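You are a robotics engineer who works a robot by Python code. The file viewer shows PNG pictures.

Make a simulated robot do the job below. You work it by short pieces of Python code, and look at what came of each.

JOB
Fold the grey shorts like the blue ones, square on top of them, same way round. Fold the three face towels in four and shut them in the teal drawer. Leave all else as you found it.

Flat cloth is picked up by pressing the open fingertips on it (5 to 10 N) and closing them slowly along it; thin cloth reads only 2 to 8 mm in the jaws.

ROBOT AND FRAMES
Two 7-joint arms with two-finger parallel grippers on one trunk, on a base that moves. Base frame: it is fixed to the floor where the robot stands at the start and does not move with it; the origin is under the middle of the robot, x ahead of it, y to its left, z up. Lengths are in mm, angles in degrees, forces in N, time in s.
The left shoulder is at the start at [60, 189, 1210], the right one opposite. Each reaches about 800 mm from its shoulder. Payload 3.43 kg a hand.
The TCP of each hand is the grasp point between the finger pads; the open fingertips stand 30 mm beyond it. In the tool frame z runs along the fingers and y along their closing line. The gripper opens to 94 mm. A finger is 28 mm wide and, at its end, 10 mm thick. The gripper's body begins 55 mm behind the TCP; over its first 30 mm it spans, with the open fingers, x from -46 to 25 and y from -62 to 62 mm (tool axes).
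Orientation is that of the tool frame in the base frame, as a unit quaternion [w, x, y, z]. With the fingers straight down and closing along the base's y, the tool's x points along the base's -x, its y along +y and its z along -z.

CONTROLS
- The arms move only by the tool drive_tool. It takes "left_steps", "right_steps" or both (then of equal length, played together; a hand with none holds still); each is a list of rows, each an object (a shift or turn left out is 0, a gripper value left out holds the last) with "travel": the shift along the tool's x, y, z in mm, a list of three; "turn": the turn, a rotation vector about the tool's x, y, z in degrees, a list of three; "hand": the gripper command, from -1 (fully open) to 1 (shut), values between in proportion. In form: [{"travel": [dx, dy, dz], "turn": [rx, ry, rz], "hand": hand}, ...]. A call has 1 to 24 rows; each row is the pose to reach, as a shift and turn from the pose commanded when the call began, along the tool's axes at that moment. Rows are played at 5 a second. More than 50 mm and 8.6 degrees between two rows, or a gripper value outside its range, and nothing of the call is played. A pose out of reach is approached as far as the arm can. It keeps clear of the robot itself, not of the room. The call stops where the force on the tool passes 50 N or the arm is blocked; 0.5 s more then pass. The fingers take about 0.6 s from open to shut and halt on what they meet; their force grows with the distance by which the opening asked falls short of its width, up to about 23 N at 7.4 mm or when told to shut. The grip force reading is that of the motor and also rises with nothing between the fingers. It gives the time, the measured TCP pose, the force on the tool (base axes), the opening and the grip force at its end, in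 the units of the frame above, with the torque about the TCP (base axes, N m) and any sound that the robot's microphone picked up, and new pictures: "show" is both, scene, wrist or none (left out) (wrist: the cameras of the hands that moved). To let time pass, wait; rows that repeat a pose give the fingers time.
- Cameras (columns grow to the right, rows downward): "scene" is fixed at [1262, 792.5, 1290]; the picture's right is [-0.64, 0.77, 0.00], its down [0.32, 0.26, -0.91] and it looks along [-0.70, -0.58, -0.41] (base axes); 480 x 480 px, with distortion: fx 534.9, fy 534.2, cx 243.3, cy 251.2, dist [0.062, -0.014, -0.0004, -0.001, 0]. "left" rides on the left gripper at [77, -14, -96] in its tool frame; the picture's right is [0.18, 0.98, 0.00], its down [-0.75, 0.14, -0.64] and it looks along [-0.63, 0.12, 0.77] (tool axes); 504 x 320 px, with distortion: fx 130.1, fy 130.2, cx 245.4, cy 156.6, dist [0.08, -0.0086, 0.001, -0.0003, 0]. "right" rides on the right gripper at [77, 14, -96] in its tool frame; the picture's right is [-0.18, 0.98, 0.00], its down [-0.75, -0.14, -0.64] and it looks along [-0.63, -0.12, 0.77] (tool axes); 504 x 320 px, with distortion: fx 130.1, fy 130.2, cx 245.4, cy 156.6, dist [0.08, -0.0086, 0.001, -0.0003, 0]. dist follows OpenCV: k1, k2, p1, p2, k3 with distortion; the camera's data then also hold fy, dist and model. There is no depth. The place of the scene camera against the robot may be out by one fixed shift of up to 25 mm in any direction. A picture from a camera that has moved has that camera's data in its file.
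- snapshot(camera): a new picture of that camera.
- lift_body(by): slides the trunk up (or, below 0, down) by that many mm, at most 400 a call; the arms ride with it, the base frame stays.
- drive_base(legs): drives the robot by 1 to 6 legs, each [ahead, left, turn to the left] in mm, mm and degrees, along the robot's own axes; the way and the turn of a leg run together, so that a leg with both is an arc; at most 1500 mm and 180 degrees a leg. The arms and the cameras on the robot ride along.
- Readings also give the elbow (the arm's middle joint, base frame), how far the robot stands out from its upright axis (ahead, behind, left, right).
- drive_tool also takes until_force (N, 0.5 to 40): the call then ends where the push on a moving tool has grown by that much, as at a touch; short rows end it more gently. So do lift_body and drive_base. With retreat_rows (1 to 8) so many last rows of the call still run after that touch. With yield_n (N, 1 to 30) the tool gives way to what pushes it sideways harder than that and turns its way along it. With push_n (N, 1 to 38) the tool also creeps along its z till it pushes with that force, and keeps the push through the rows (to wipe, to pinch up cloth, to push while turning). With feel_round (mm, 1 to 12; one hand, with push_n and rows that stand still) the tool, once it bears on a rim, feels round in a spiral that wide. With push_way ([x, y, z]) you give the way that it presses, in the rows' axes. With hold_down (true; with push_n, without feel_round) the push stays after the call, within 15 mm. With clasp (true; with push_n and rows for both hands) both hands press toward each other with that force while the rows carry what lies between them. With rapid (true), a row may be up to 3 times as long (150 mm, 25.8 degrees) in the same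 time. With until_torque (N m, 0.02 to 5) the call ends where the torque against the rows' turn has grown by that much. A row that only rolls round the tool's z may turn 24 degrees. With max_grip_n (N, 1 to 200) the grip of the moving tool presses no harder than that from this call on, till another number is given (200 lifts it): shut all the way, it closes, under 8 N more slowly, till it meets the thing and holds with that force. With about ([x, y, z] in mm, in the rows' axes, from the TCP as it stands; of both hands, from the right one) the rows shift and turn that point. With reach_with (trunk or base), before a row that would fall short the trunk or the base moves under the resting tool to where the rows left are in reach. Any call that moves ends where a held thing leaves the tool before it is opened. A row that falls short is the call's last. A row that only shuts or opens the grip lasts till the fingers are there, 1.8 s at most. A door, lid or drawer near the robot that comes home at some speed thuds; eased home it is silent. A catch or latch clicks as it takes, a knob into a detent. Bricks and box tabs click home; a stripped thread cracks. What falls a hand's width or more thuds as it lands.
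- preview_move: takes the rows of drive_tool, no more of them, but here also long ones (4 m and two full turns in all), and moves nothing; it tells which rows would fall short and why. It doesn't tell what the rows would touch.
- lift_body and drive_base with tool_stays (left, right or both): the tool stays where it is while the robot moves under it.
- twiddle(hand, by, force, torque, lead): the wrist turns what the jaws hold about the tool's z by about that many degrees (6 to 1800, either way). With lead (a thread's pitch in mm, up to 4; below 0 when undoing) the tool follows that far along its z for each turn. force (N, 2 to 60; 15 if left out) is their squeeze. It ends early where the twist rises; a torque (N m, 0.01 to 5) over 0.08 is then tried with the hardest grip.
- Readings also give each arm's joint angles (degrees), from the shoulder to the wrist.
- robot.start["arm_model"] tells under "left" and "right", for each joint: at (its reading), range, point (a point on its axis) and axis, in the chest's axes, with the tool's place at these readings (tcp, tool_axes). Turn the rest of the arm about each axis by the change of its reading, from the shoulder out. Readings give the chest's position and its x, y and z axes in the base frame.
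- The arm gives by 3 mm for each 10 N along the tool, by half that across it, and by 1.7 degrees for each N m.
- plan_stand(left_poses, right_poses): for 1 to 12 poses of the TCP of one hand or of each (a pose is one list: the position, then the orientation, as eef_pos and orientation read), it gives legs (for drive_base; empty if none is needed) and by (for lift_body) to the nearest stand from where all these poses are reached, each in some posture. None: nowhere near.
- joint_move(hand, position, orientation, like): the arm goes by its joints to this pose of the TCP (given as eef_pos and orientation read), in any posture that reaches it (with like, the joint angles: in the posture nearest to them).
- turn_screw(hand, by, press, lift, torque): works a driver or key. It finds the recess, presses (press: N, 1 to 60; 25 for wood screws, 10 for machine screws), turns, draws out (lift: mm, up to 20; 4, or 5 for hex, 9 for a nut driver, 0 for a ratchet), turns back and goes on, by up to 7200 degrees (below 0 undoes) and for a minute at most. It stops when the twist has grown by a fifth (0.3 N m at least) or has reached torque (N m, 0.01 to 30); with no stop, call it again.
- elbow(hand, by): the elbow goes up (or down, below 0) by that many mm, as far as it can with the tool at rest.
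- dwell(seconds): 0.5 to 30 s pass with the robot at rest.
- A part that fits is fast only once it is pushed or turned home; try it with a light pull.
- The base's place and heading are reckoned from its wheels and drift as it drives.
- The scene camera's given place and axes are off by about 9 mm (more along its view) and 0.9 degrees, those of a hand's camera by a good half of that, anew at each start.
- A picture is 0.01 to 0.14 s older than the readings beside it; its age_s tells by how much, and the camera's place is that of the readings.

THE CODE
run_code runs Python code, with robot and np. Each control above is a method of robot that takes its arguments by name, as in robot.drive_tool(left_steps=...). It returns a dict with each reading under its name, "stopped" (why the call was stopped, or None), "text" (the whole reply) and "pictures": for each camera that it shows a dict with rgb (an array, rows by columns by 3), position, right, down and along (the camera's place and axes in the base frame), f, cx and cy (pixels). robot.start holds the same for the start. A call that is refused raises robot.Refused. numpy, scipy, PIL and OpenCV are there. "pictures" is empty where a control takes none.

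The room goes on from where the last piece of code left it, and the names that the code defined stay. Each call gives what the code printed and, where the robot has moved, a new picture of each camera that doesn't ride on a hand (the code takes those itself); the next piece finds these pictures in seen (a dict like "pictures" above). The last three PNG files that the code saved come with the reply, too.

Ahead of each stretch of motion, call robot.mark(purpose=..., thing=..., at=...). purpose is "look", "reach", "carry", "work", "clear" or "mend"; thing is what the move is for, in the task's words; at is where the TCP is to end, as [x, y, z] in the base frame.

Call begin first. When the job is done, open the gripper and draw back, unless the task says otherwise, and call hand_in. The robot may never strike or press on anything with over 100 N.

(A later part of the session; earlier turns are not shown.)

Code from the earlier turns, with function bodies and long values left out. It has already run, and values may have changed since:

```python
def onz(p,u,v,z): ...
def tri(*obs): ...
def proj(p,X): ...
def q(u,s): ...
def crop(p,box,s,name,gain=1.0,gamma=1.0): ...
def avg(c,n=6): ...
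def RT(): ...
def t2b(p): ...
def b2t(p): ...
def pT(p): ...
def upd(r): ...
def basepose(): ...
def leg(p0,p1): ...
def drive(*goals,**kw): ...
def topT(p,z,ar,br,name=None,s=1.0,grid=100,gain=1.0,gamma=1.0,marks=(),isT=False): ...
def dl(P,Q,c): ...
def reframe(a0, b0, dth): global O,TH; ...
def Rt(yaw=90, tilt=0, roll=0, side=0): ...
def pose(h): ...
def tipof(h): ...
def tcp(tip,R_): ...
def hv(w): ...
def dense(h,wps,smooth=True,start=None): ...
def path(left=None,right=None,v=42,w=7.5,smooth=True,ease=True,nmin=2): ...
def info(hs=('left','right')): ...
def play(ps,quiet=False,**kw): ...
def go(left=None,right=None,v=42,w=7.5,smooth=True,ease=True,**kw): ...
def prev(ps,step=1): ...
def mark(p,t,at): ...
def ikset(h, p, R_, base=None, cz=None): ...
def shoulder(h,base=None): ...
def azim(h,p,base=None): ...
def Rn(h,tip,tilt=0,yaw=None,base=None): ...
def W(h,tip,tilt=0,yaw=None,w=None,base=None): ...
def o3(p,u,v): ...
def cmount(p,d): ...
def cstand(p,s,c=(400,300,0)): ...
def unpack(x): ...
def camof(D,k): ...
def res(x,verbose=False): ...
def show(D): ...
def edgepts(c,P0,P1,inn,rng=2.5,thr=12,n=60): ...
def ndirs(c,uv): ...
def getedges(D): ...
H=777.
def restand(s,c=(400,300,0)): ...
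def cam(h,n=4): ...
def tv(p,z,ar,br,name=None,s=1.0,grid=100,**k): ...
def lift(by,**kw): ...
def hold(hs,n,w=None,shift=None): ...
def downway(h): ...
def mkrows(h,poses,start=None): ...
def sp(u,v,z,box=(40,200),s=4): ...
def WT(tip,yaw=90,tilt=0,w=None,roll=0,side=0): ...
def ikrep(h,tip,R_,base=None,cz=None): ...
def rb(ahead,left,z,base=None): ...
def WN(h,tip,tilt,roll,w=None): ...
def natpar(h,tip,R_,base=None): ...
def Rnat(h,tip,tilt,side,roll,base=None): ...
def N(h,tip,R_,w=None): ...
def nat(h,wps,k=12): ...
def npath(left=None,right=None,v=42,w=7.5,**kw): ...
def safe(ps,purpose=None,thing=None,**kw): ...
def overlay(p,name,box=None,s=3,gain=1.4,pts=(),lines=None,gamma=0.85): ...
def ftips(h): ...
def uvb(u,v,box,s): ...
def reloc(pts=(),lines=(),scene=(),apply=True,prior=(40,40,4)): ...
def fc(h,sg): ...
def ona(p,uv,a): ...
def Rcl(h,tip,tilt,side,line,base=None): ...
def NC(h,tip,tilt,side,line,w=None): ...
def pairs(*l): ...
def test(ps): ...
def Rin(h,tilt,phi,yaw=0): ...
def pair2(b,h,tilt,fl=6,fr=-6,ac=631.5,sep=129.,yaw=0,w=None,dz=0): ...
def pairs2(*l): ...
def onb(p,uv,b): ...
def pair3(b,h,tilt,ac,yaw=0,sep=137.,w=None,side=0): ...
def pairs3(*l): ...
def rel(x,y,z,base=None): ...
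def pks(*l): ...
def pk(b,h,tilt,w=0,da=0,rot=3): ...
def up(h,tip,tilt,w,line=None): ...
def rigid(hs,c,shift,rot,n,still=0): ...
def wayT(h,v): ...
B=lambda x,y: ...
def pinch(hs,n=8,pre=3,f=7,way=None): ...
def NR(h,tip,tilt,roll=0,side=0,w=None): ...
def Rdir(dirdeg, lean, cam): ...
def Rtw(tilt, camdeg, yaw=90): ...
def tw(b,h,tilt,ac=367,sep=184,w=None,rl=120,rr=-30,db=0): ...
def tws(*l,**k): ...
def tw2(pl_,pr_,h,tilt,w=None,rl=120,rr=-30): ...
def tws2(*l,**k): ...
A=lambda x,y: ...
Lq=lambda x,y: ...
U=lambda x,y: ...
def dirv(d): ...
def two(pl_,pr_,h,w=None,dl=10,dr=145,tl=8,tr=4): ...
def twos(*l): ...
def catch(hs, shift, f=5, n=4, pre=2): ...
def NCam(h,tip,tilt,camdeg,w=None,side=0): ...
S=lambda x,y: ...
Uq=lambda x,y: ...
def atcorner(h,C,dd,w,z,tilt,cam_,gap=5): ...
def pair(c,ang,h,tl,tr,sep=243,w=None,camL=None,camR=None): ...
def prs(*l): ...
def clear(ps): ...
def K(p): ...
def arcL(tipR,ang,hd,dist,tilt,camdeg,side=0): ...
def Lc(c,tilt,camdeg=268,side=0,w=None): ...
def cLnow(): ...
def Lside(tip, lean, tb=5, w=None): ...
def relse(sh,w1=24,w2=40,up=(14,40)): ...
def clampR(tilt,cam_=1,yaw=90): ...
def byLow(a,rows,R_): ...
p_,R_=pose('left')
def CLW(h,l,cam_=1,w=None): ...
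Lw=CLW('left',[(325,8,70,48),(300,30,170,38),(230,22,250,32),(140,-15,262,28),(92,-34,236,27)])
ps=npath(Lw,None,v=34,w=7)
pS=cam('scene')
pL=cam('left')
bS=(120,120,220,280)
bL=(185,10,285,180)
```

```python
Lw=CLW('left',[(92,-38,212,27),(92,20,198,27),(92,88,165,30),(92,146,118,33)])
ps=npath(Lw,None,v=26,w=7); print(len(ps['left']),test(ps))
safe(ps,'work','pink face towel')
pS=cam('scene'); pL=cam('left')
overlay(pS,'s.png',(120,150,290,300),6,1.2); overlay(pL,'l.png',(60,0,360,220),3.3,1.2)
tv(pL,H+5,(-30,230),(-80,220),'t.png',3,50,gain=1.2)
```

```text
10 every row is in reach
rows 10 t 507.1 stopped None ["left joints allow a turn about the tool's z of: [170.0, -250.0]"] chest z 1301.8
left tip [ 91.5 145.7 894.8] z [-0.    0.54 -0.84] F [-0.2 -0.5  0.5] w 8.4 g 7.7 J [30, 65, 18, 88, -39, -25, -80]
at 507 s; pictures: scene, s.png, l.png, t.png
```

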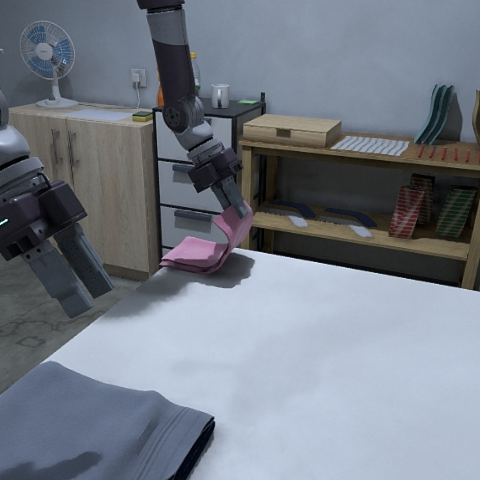

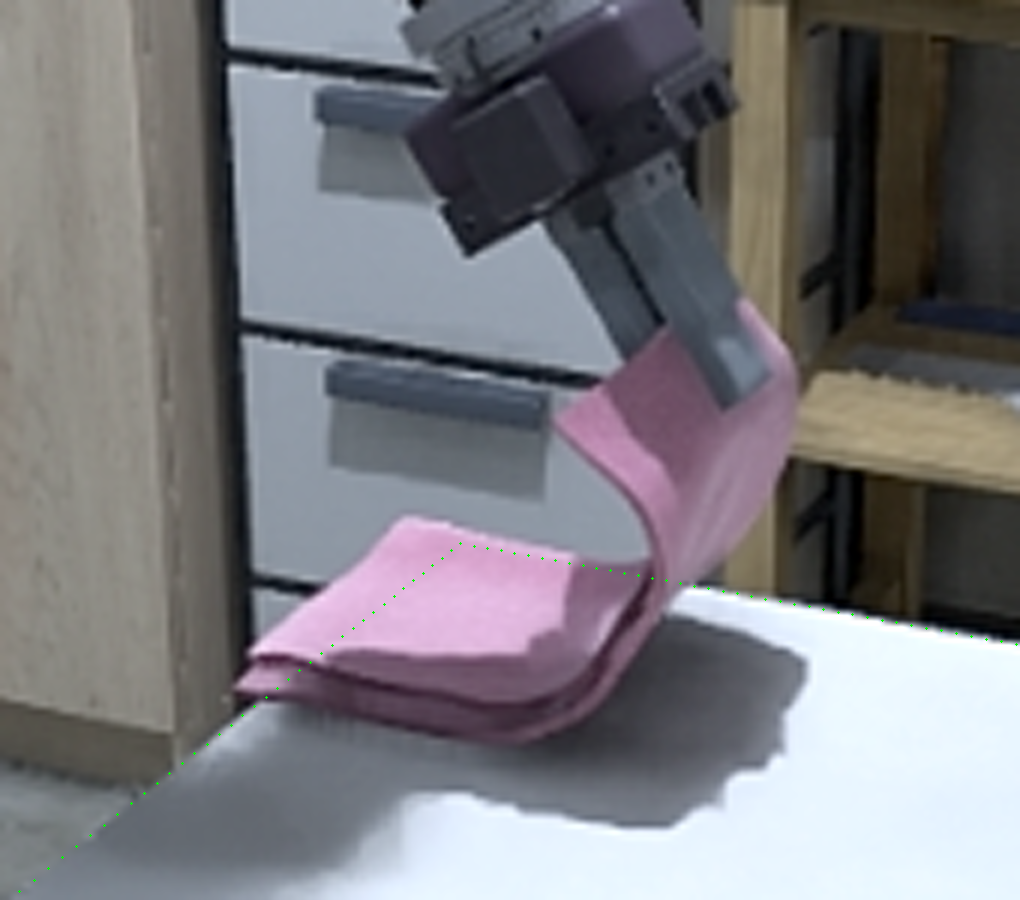

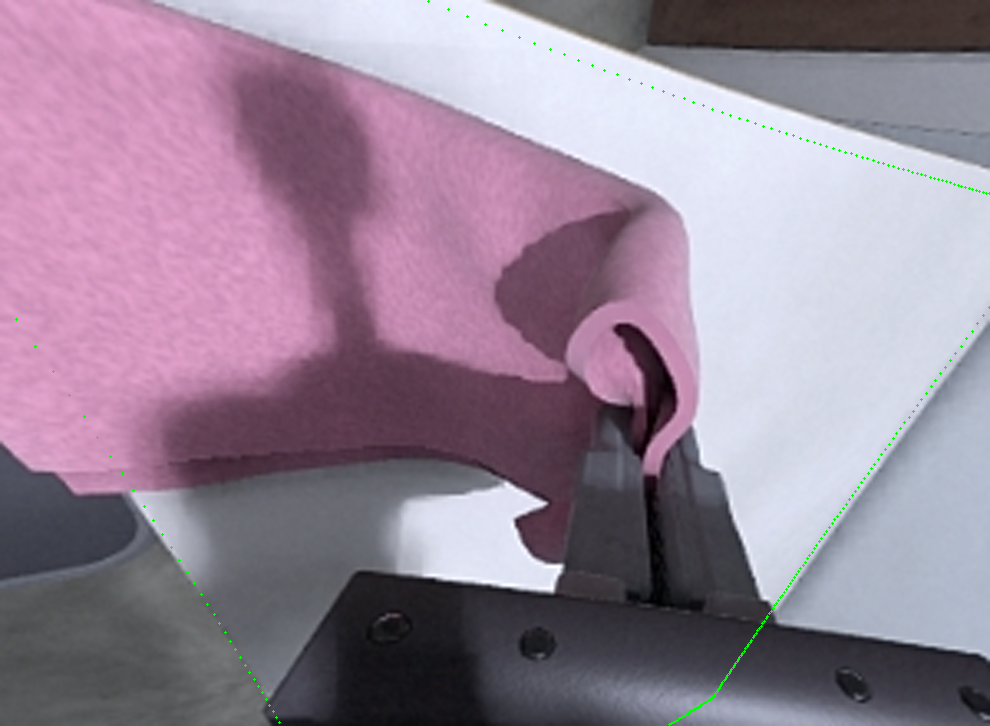

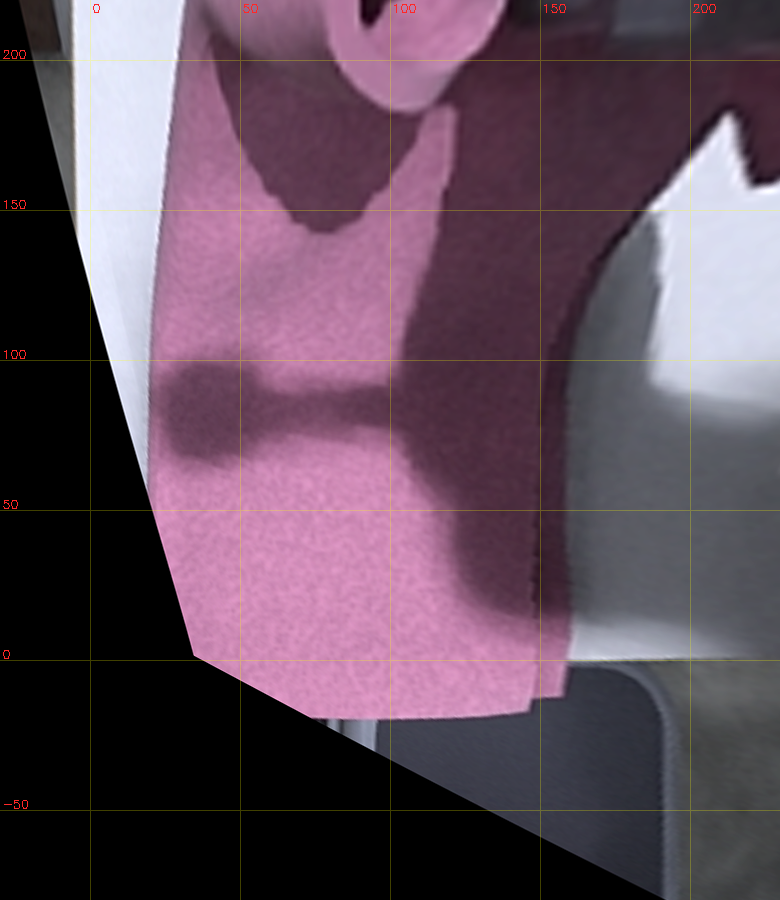

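```python
Lw=CLW('left',[(91,115,116,33),(90,76,102,33),(89,38,70,34),(89,12,30,35)])
ps=npath(Lw,None,v=24,w=7); print(len(ps['left']),test(ps))
safe(ps,'work','pink face towel')
pS=cam('scene'); pL=cam('left')
overlay(pS,'s.png',(130,190,270,300),7,1.2); overlay(pL,'l.png',(100,0,400,220),3.3,1.2)
```

```text
9 every row is in reach
rows 9 t 509.7 stopped None ["left joints allow a turn about the tool's z of: [70.0, -270.0]"] chest z 1302.5
left tip [ 89.3  12.7 806. ] z [ 0.    0.58 -0.82] F [-0.2 -0.3  1.3] w 8.5 g 8.2 J [46, 76, 27, 90, -36, -45, -103]
at 510 s; pictures: scene, s.png, l.png
```

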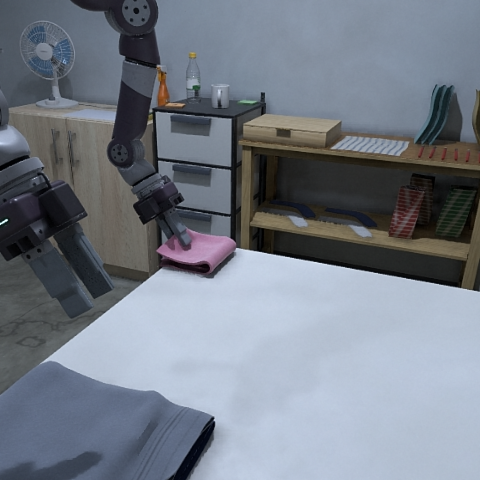

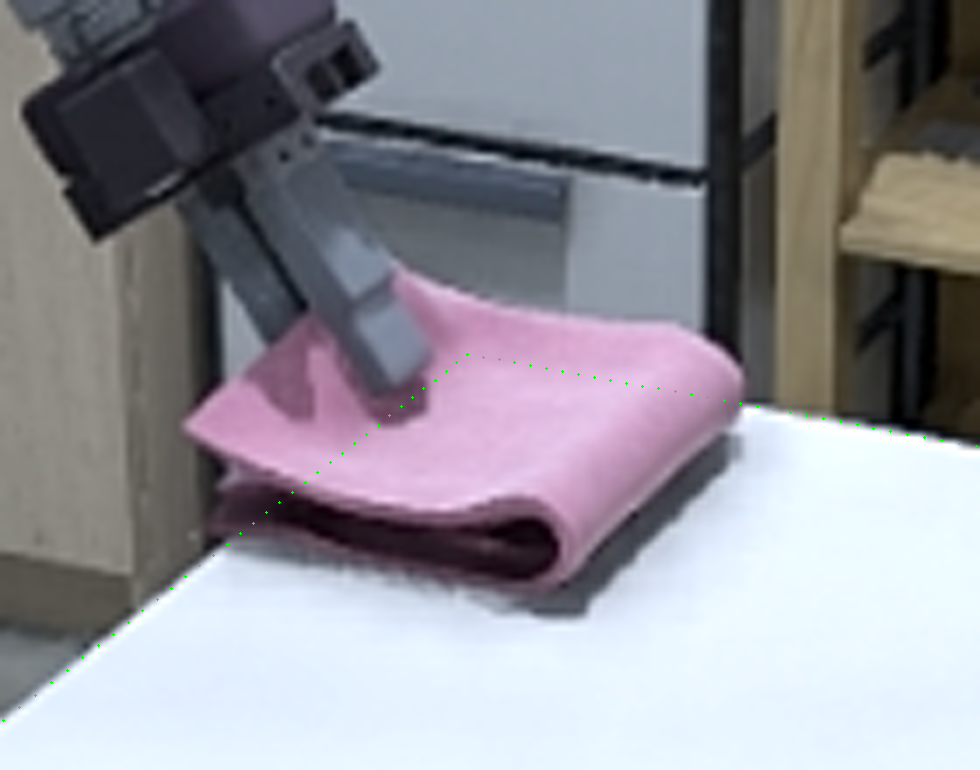

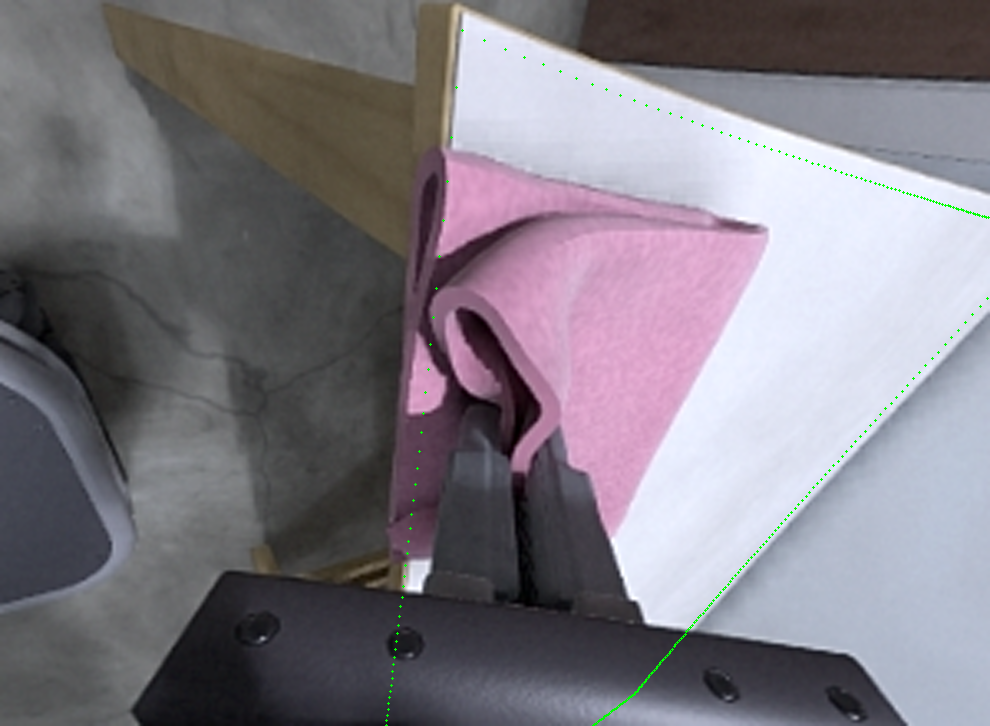

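```python
p_,R_=pose('left')
ps={'left':byLow(89,[(3,28,20),(-10,28,38),(-28,30,50),(-44,42,50),(-50,75,48),(-50,105,44)],R_)}
safe(ps,'clear','pink face towel')
pS=cam('scene'); pL=cam('left')
overlay(pS,'s.png',(130,190,270,300),7,1.2,lines=[]); overlay(pL,'l.png',(100,0,400,220),3.3,1.2)
tv(pL,H+18,(-30,230),(-80,180),'t.png',3,50,gain=1.2)
```

```text
rows 6 t 511.3 stopped None ["left joints allow a turn about the tool's z of: [90.0, -280.0]"] chest z 1302.4
left tip [ 89.3 -32.8 894.7] z [-0.    0.58 -0.82] F [-0.1  0.1  0.8] w 43.6 g 0.1 J [54, 57, 33, 108, -39, -48, -110]
at 511 s; pictures: scene, s.png, l.png, t.png
```

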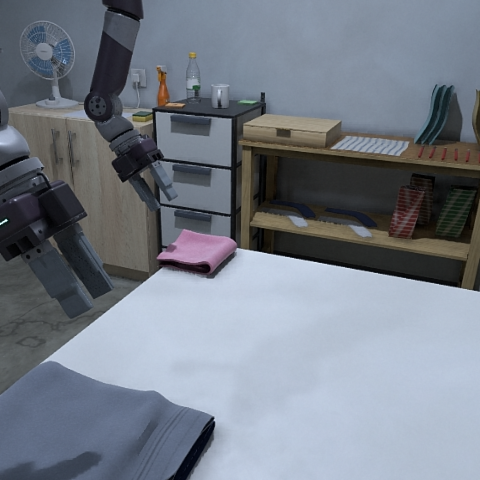

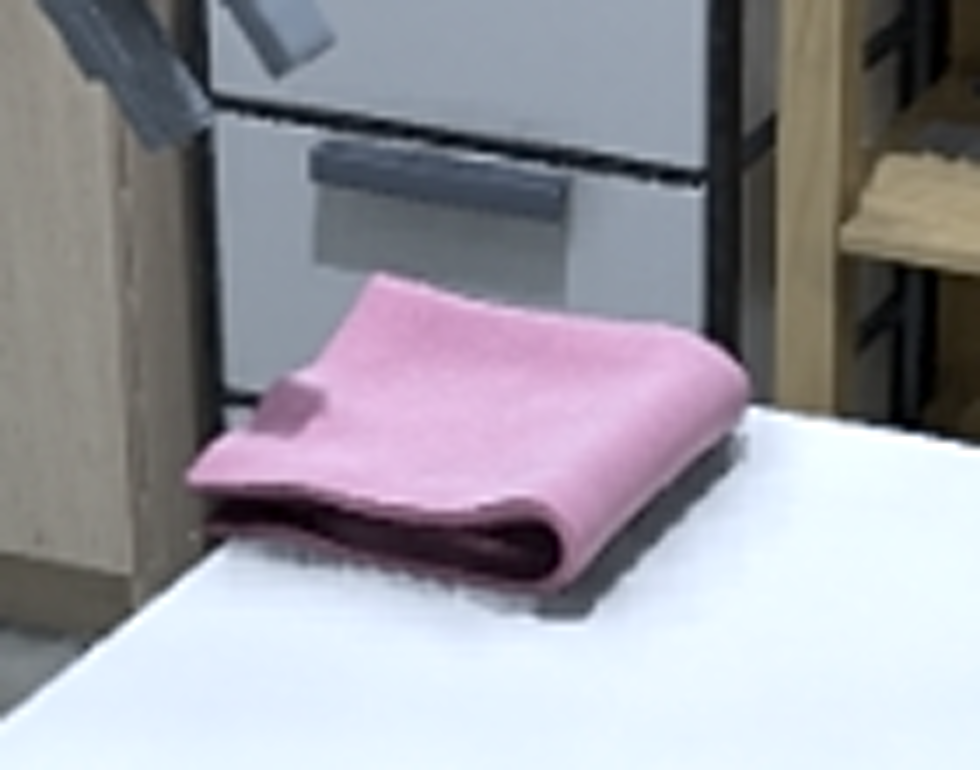

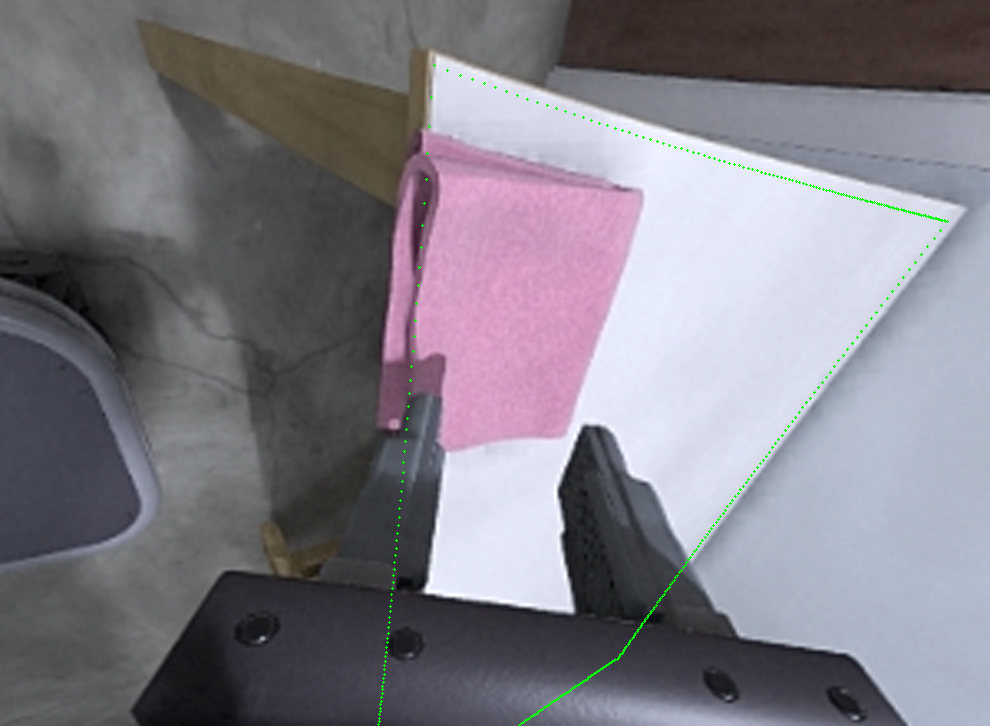

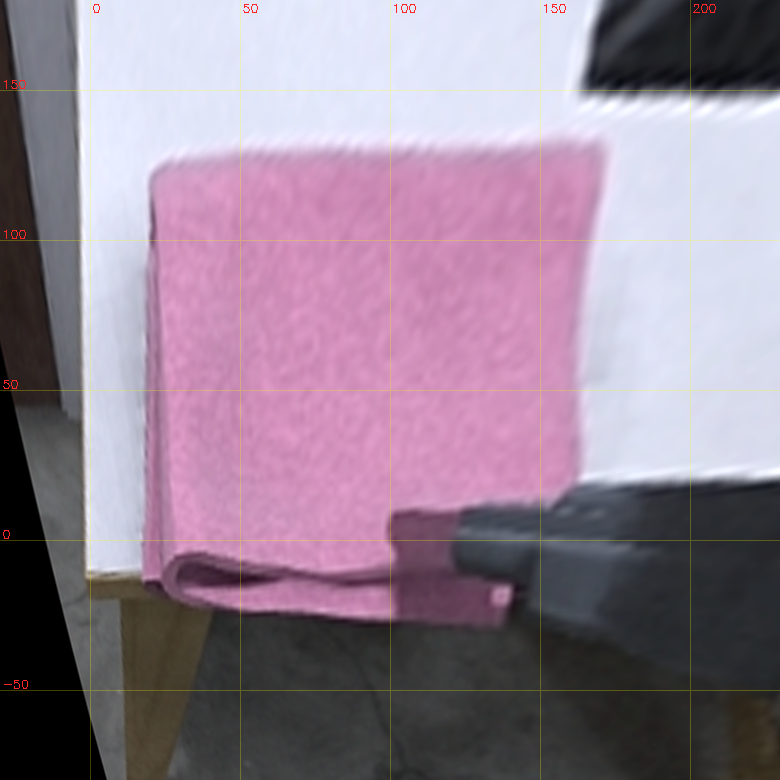

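```python
pR0=cam('right')
mark('reach','yellow face towel',(790,360,1000))
drive((640,-215,90)); info()
pS=cam('scene'); pL=cam('left'); pR=cam('right')
overlay(pR,'r.png',None,2,1.2); overlay(pL,'l.png',None,2,1.2)
tv(pR,H+15,(700,1020),(280,620),'t.png',3,50,gain=1.2)
```

```text
legs [[ 156.8 -165.8   -0.3]] stopped None base [ 645.2 -212.    90.3]
left tip [256.7 124.5 894.4] z [ 0.    0.58 -0.82] F [-0.1 -0.1  1. ] w 43.6 g 0.0 J [54, 57, 33, 108, -39, -48, -110]
right tip [784.3 347.4 974.3] z [-0.05  0.53 -0.85] F [-1.7 -0.5  0.5] w 40.4 g 0.0 J [-5, 49, 20, 98, 0, -19, -6]
at 513 s; pictures: scene, r.png, l.png, t.png
```

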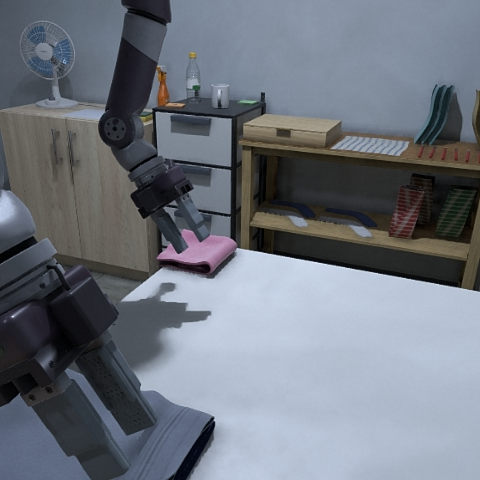

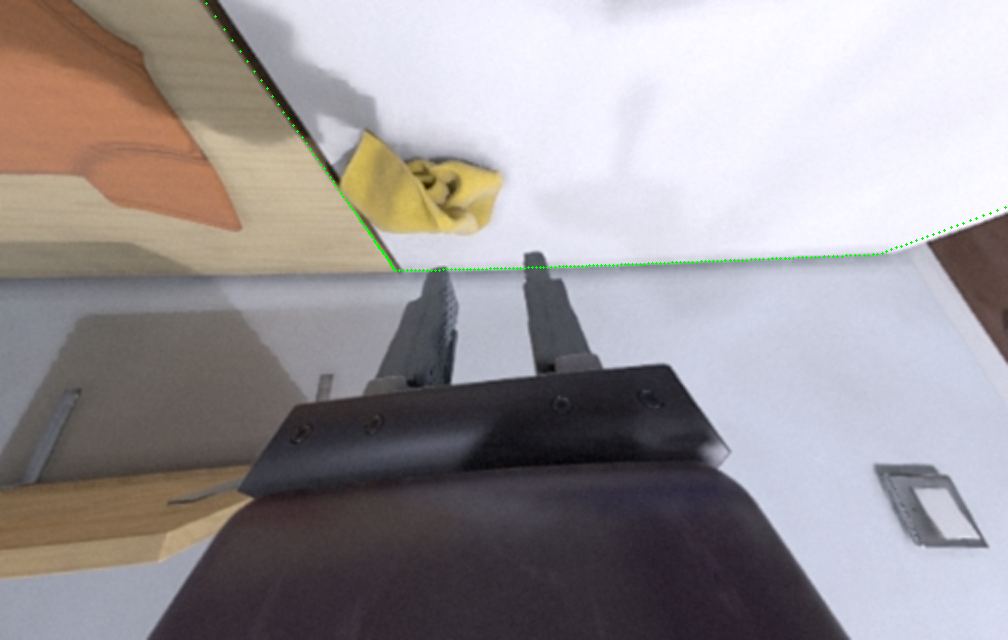

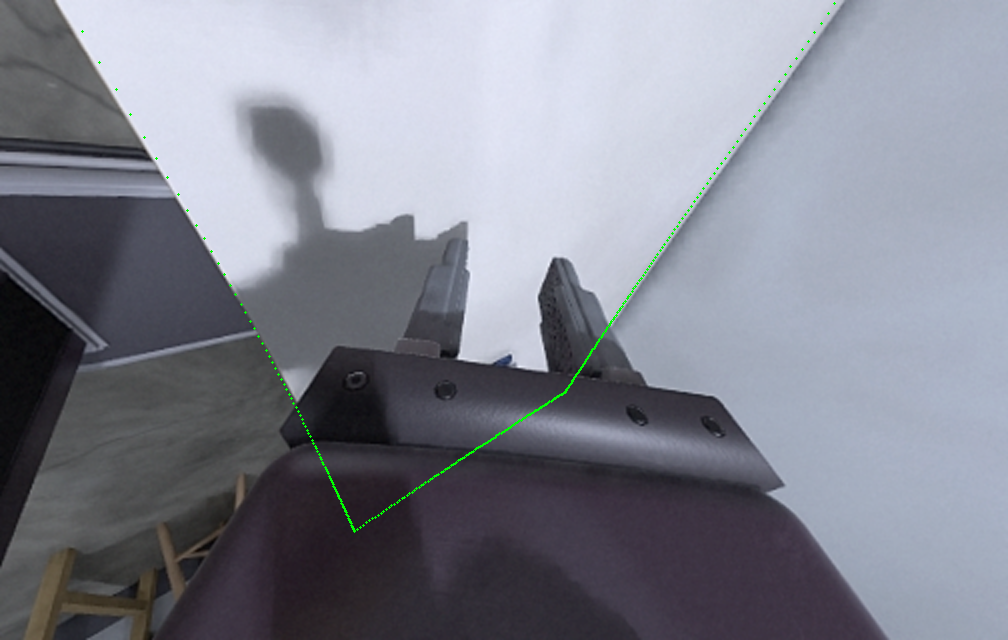

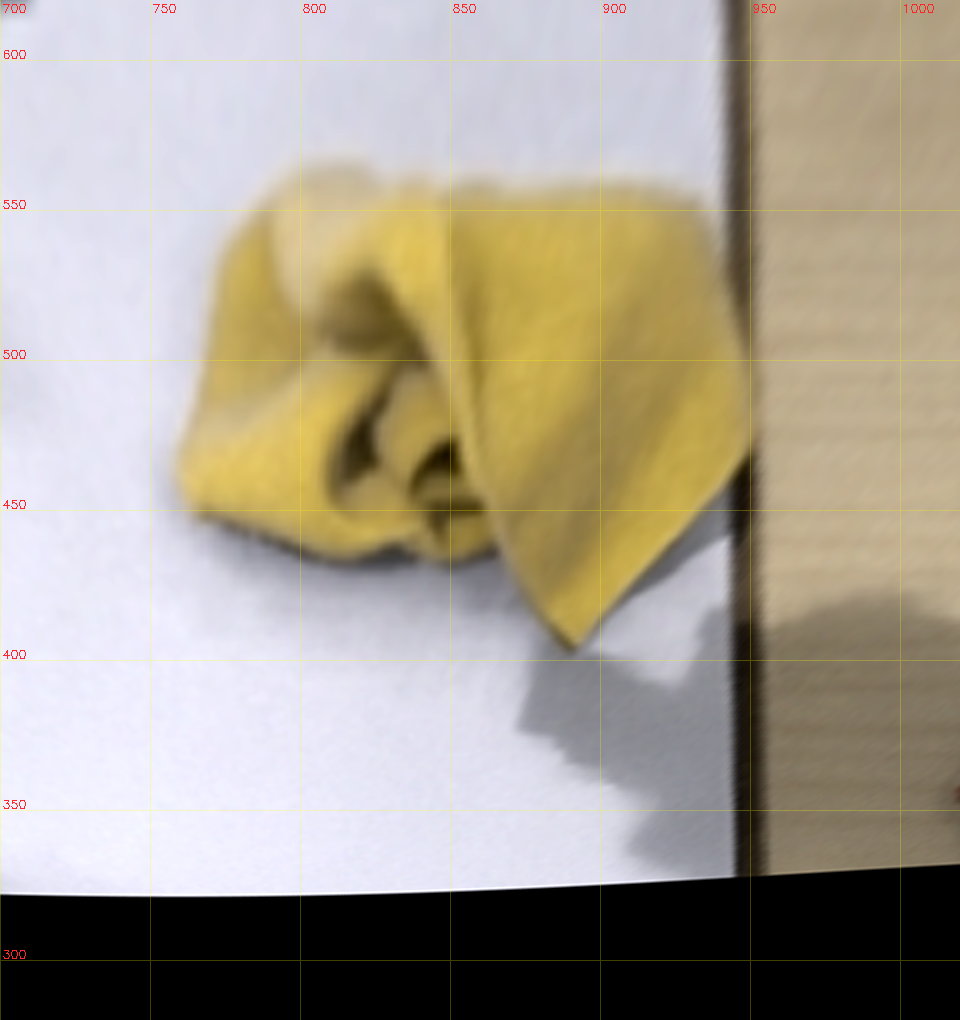

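```python
bR=(160,55,260,125); overlay(pR,'r.png',bR,9,1.1,lines=[])
print(tri((pR0,*uvb(190,152,(130,100),10)),(pR,*uvb(366,130,(0,0),2))), onz(pR,*uvb(366,130,(0,0),2),H+4))
for base in [(645,-212,90),(660,-150,90),(660,-130,90)]:
    for cz in (1300,1240):
        print(base,cz,ikrep('right',np.array([900,428,H+2.]),Rt(82,7,-90),np.array(base,float),cz))
```

```text
(array([896.2, 413.8, 778.9]), [0.2, 0.2]) [895.24466006 412.43007611 781.        ]
(645, -212, 90) 1300 out of reach
(645, -212, 90) 1240 out of reach
(660, -150, 90) 1300 j1 5 j2 94..112 j5 -1..-1 j6 28..31 j7 -87..-87
(660, -150, 90) 1240 j1 5 j2 75..99 j5 -1..-1 j6 24..32 j7 -87..-87
(660, -130, 90) 1300 j1 6 j2 86..108 j5 -1..-1 j6 21..30 j7 -87..-87
(660, -130, 90) 1240 j1 6 j2 68..96 j5 -1..-1 j6 19..33 j7 -87..-87
at 513 s; pictures: r.png
```

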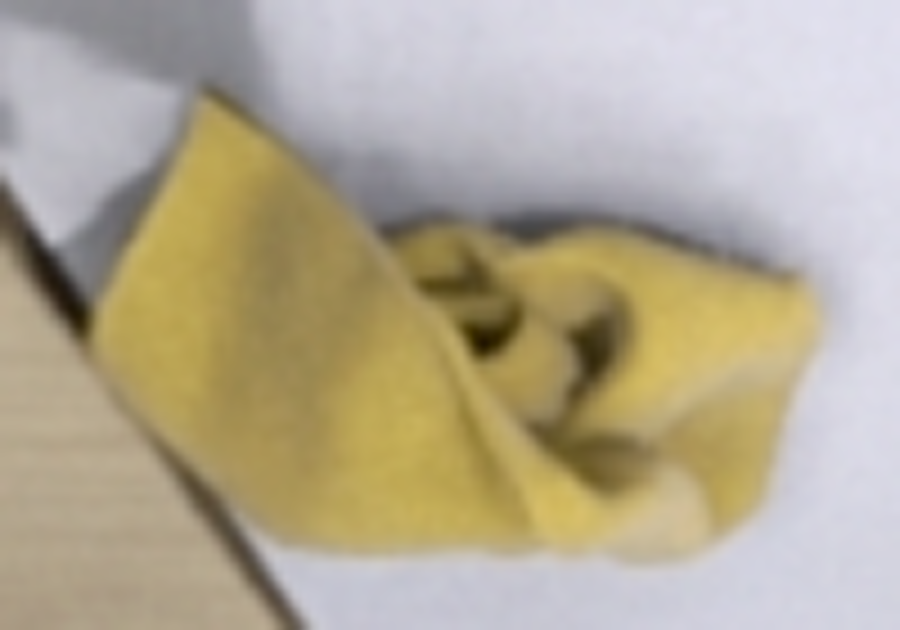

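```python
mark('reach','yellow face towel',(900,428,880))
drive((635,-132,90))
C=np.array([896,413,H+2.])
ps=npath(None,[atcorner('right',C,80,48,H+62,7,-1,5)],v=34,w=8); print(test(ps))
safe(ps,'reach','yellow face towel')
pR1=cam('right'); overlay(pR1,'r.png',None,2,1.1,pts=[C]); tv(pR1,H+4,(800,1000),(340,540),'t.png',4,50,gain=1.1)
```

```text
legs [[80.  10.1 -0.3]] stopped None base [ 634.  -131.2   90.1]
every row is in reach
rows 11 t 518.4 stopped None ["right joints allow a turn about the tool's z of: [260.0, -80.0]"] chest z 1302.5
right tip [901.2 432.2 838.9] z [ 0.02  0.12 -0.99] F [-0.2 -0.5 -0.1] w 46.4 g 0.1 J [9, 83, 6, 61, 0, 23, -90]
at 518 s; pictures: scene, r.png, t.png
```

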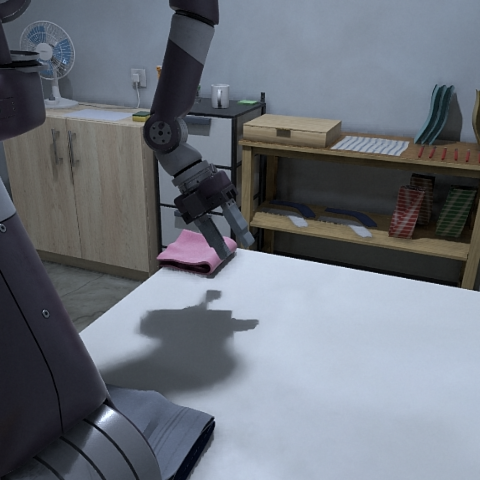

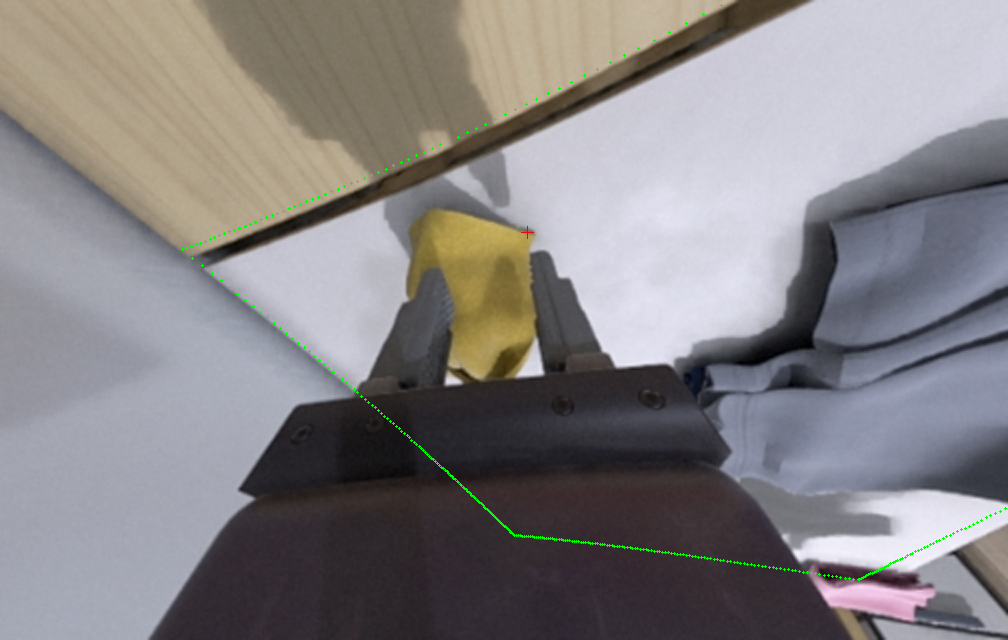

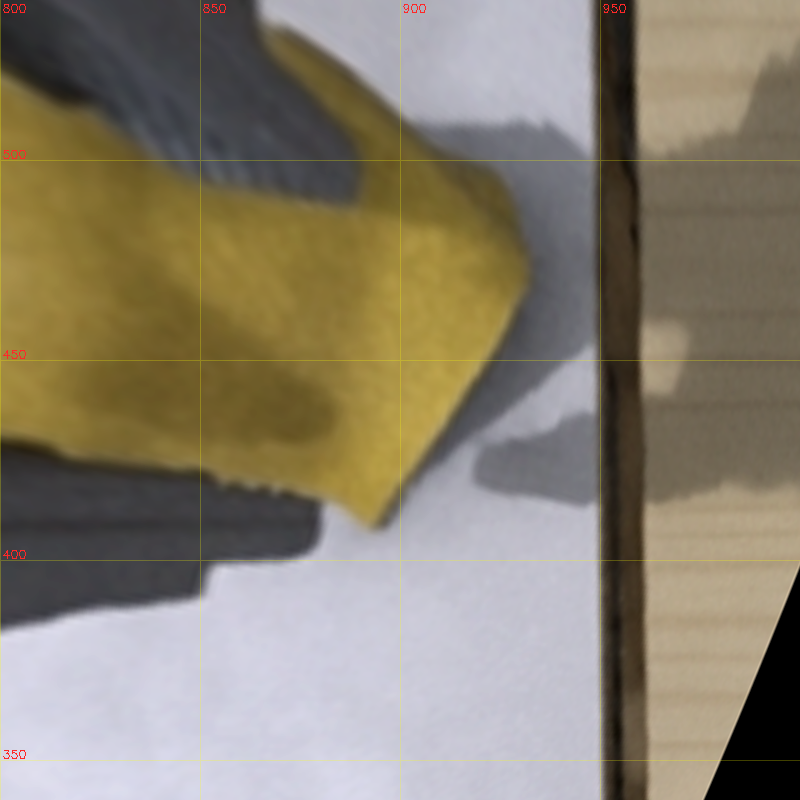

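```python
C=np.array([894,408,H+2.])
ps=npath(None,[atcorner('right',C,82,46,H+20,7,-1,9)],v=26,w=8); play(ps,quiet=True)
ps=npath(None,[atcorner('right',C,82,46,H+2,7,-1,9)],v=8,w=8,ease=False); r=play(ps,until_force=4)
pR1=cam('right'); overlay(pR1,'r.png',(170,80,320,200),6,1.2,lines=[])
```

```text
rows 3 t 520.5 stopped stopped in row 3 (right hand): the force on the tool changed by as much as was asked; the commanded pose now lies on the row's line, as far along as the tool got ["right joints allow a turn about the tool's z of: [260.0, -80.0]", "stopped in row 3 (right hand): the force on the tool changed by as much as was asked; the commanded pose now lies on the row's line, as far along as the tool got"] chest z 1302.5
right tip [896.4 422.  793.3] z [ 0.02  0.12 -0.99] F [-0.4 -0.6  2.8] w 46.0 g 0.1 J [9, 91, 5, 55, 0, 21, -90]
at 521 s; pictures: scene, r.png
```

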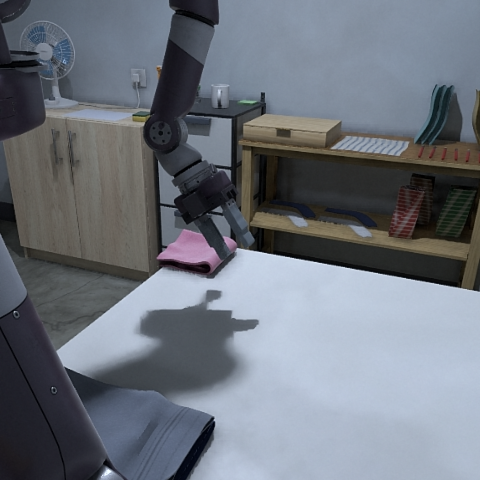

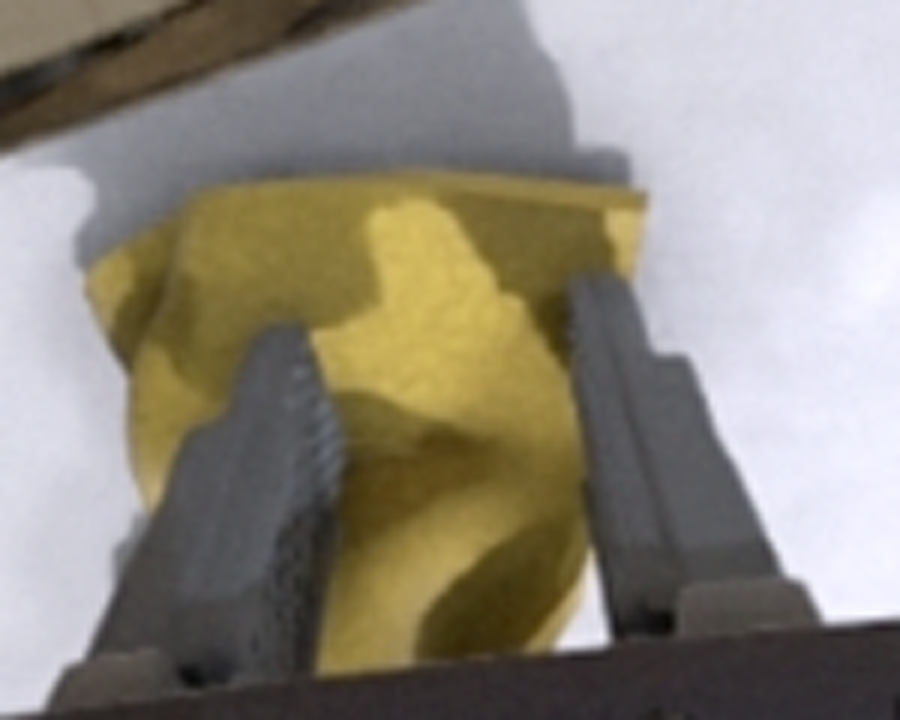

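```python
tv(pR1,H+8,(830,990),(340,500),'t.png',5,20,gain=1.2)
for z in (H+4,H+10,H+16): print(onz(pR1,*uvb(648,197,(170,80),6),z).round(),onz(pR1,*uvb(200,190,(170,80),6),z).round())
print(np.round(ftips('right')))
```

```text
[911. 382. 781.] [934. 459. 781.]
[913. 382. 787.] [935. 456. 787.]
[916. 382. 793.] [937. 452. 793.]
[[886. 450. 796.]
 [879. 398. 790.]
 [914. 446. 797.]
 [907. 395. 790.]]
at 521 s; pictures: t.png
```

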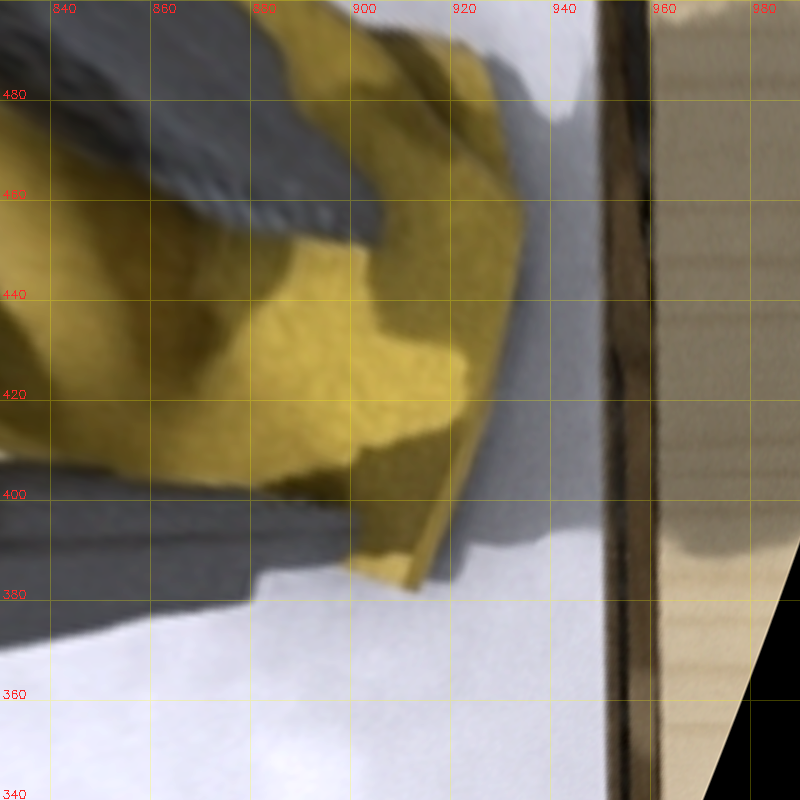

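```python
C=np.array([911,384,H+2.]); t0=tipof('right')
mark('reach','yellow face towel',(905,398,810))
ps=npath(None,[NCam('right',t0+[1,-3,12],7,358,46),atcorner('right',C,112,46,H+32,7,-1,8)],v=22,w=8); play(ps)
pR1=cam('right'); overlay(pR1,'r.png',(170,60,320,200),6,1.2,lines=[]); tv(pR1,H+4,(830,990),(340,500),'t.png',5,20,gain=1.2)
```

```text
rows 5 t 522.0 stopped None ["right joints allow a turn about the tool's z of: [290.0, -50.0]"] chest z 1302.5
right tip [904.4 397.7 807.7] z [ 0.02  0.12 -0.99] F [-0.7  0.   0.1] w 46.0 g 0.2 J [10, 83, 10, 64, 1, 16, -124]
at 522 s; pictures: scene, r.png, t.png
```

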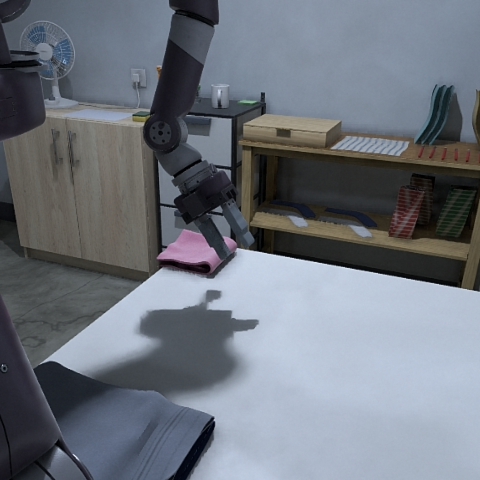

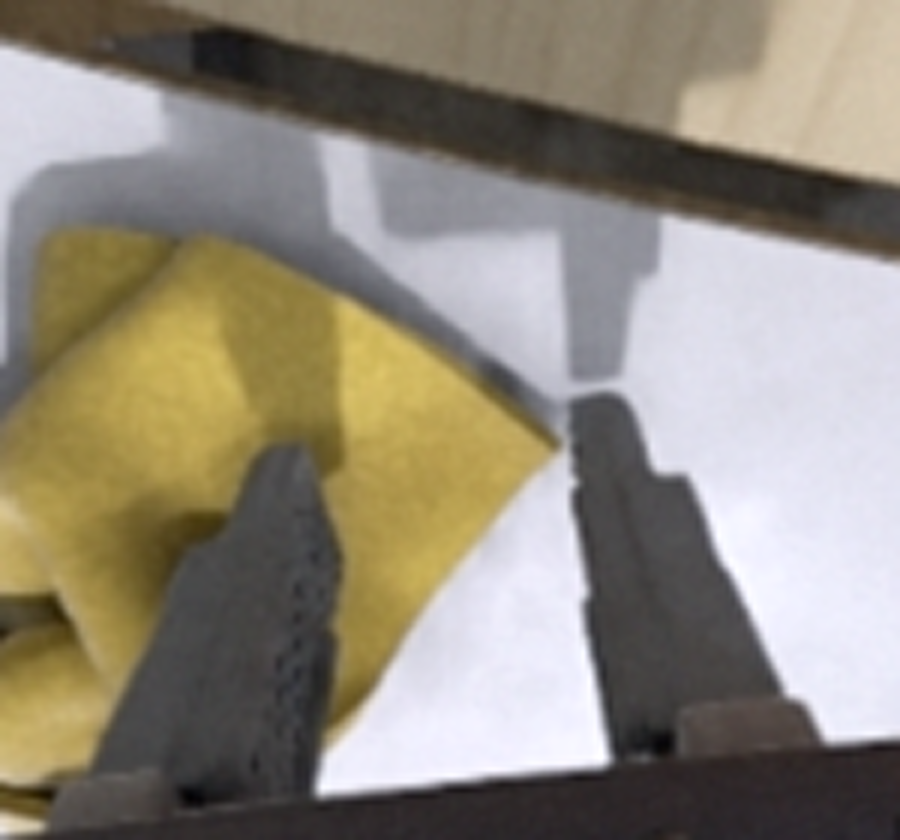

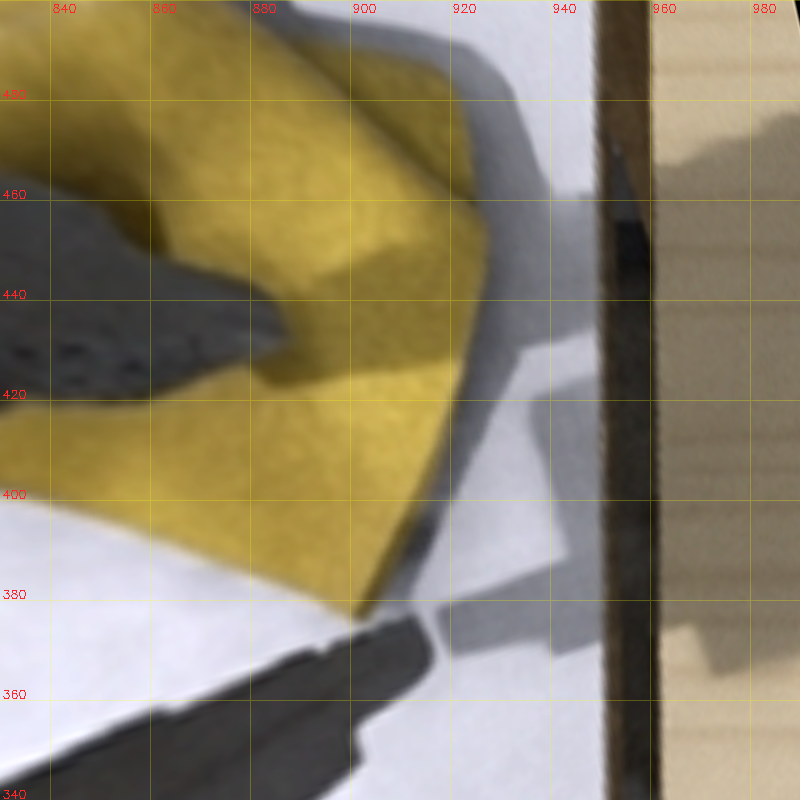

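```python
C=np.array([904,377,H+2.])
ps=npath(None,[atcorner('right',C,110,46,H+18,7,-1,9)],v=20,w=8,ease=False); play(ps,quiet=True)
ps=npath(None,[atcorner('right',C,110,46,H+1,7,-1,9)],v=8,w=8,ease=False); r=play(ps,until_force=3.5)
pR1=cam('right'); overlay(pR1,'r.png',(170,80,320,200),6,1.2,lines=[])
```

```text
rows 3 t 524.2 stopped stopped in row 3 (right hand): the force on the tool changed by as much as was asked; the commanded pose now lies on the row's line, as far along as the tool got ["right joints allow a turn about the tool's z of: [290.0, -50.0]", "stopped in row 3 (right hand): the force on the tool changed by as much as was asked; the commanded pose now lies on the row's line, as far along as the tool got"] chest z 1302.5
right tip [898.7 390.1 783.3] z [ 0.02  0.12 -0.99] F [-0.7 -0.3  0.1] w 46.0 g 0.0 J [10, 87, 11, 62, 1, 14, -120]
at 524 s; pictures: scene, r.png
```

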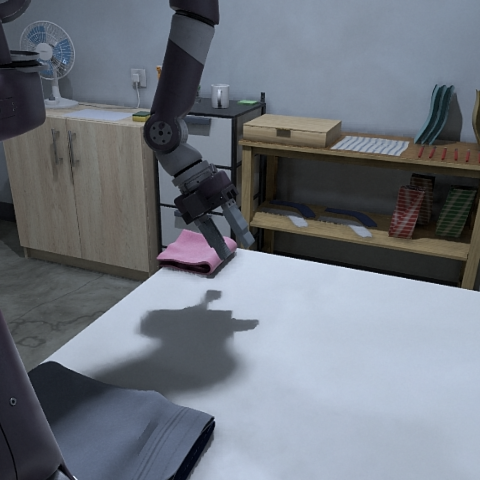

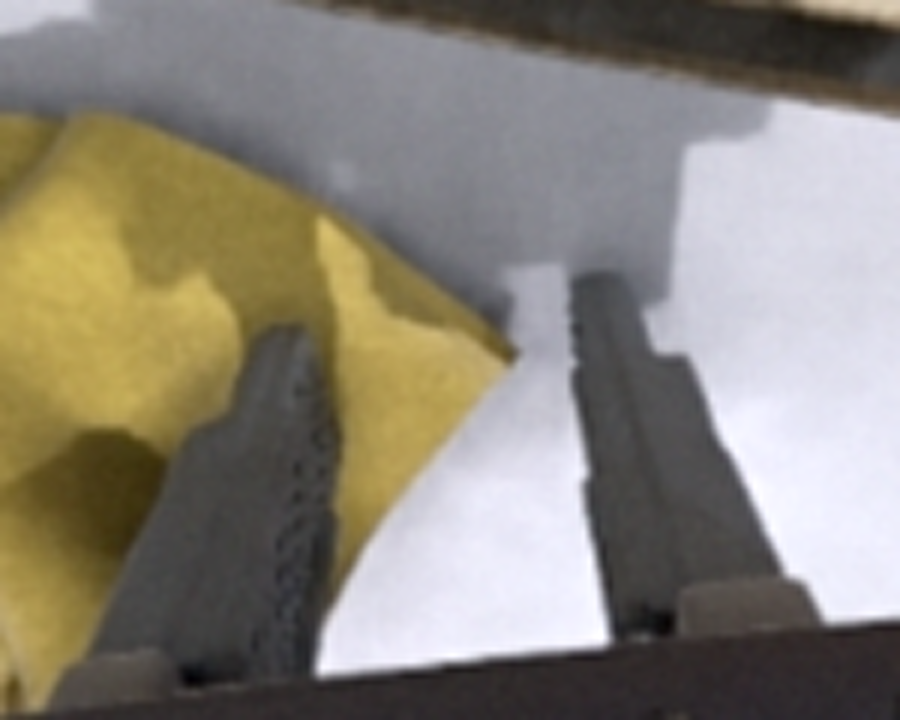

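```python
r=catch(['right'],{'right':dirv(110)*7},f=4.5,pre=3)
pR1=cam('right'); overlay(pR1,'r.png',(170,80,320,200),6,1.2,lines=[])
```

```text
rows 8 t 527.9 stopped None ["right joints allow a turn about the tool's z of: [290.0, -50.0]"] chest z 1302.6
right tip [898.1 398.9 782.2] z [ 0.02  0.12 -0.99] F [-1.2  0.6  4.9] w 2.9 g 22.8 J [9, 88, 9, 59, -1, 16, -118]
at 528 s; pictures: scene, r.png
```

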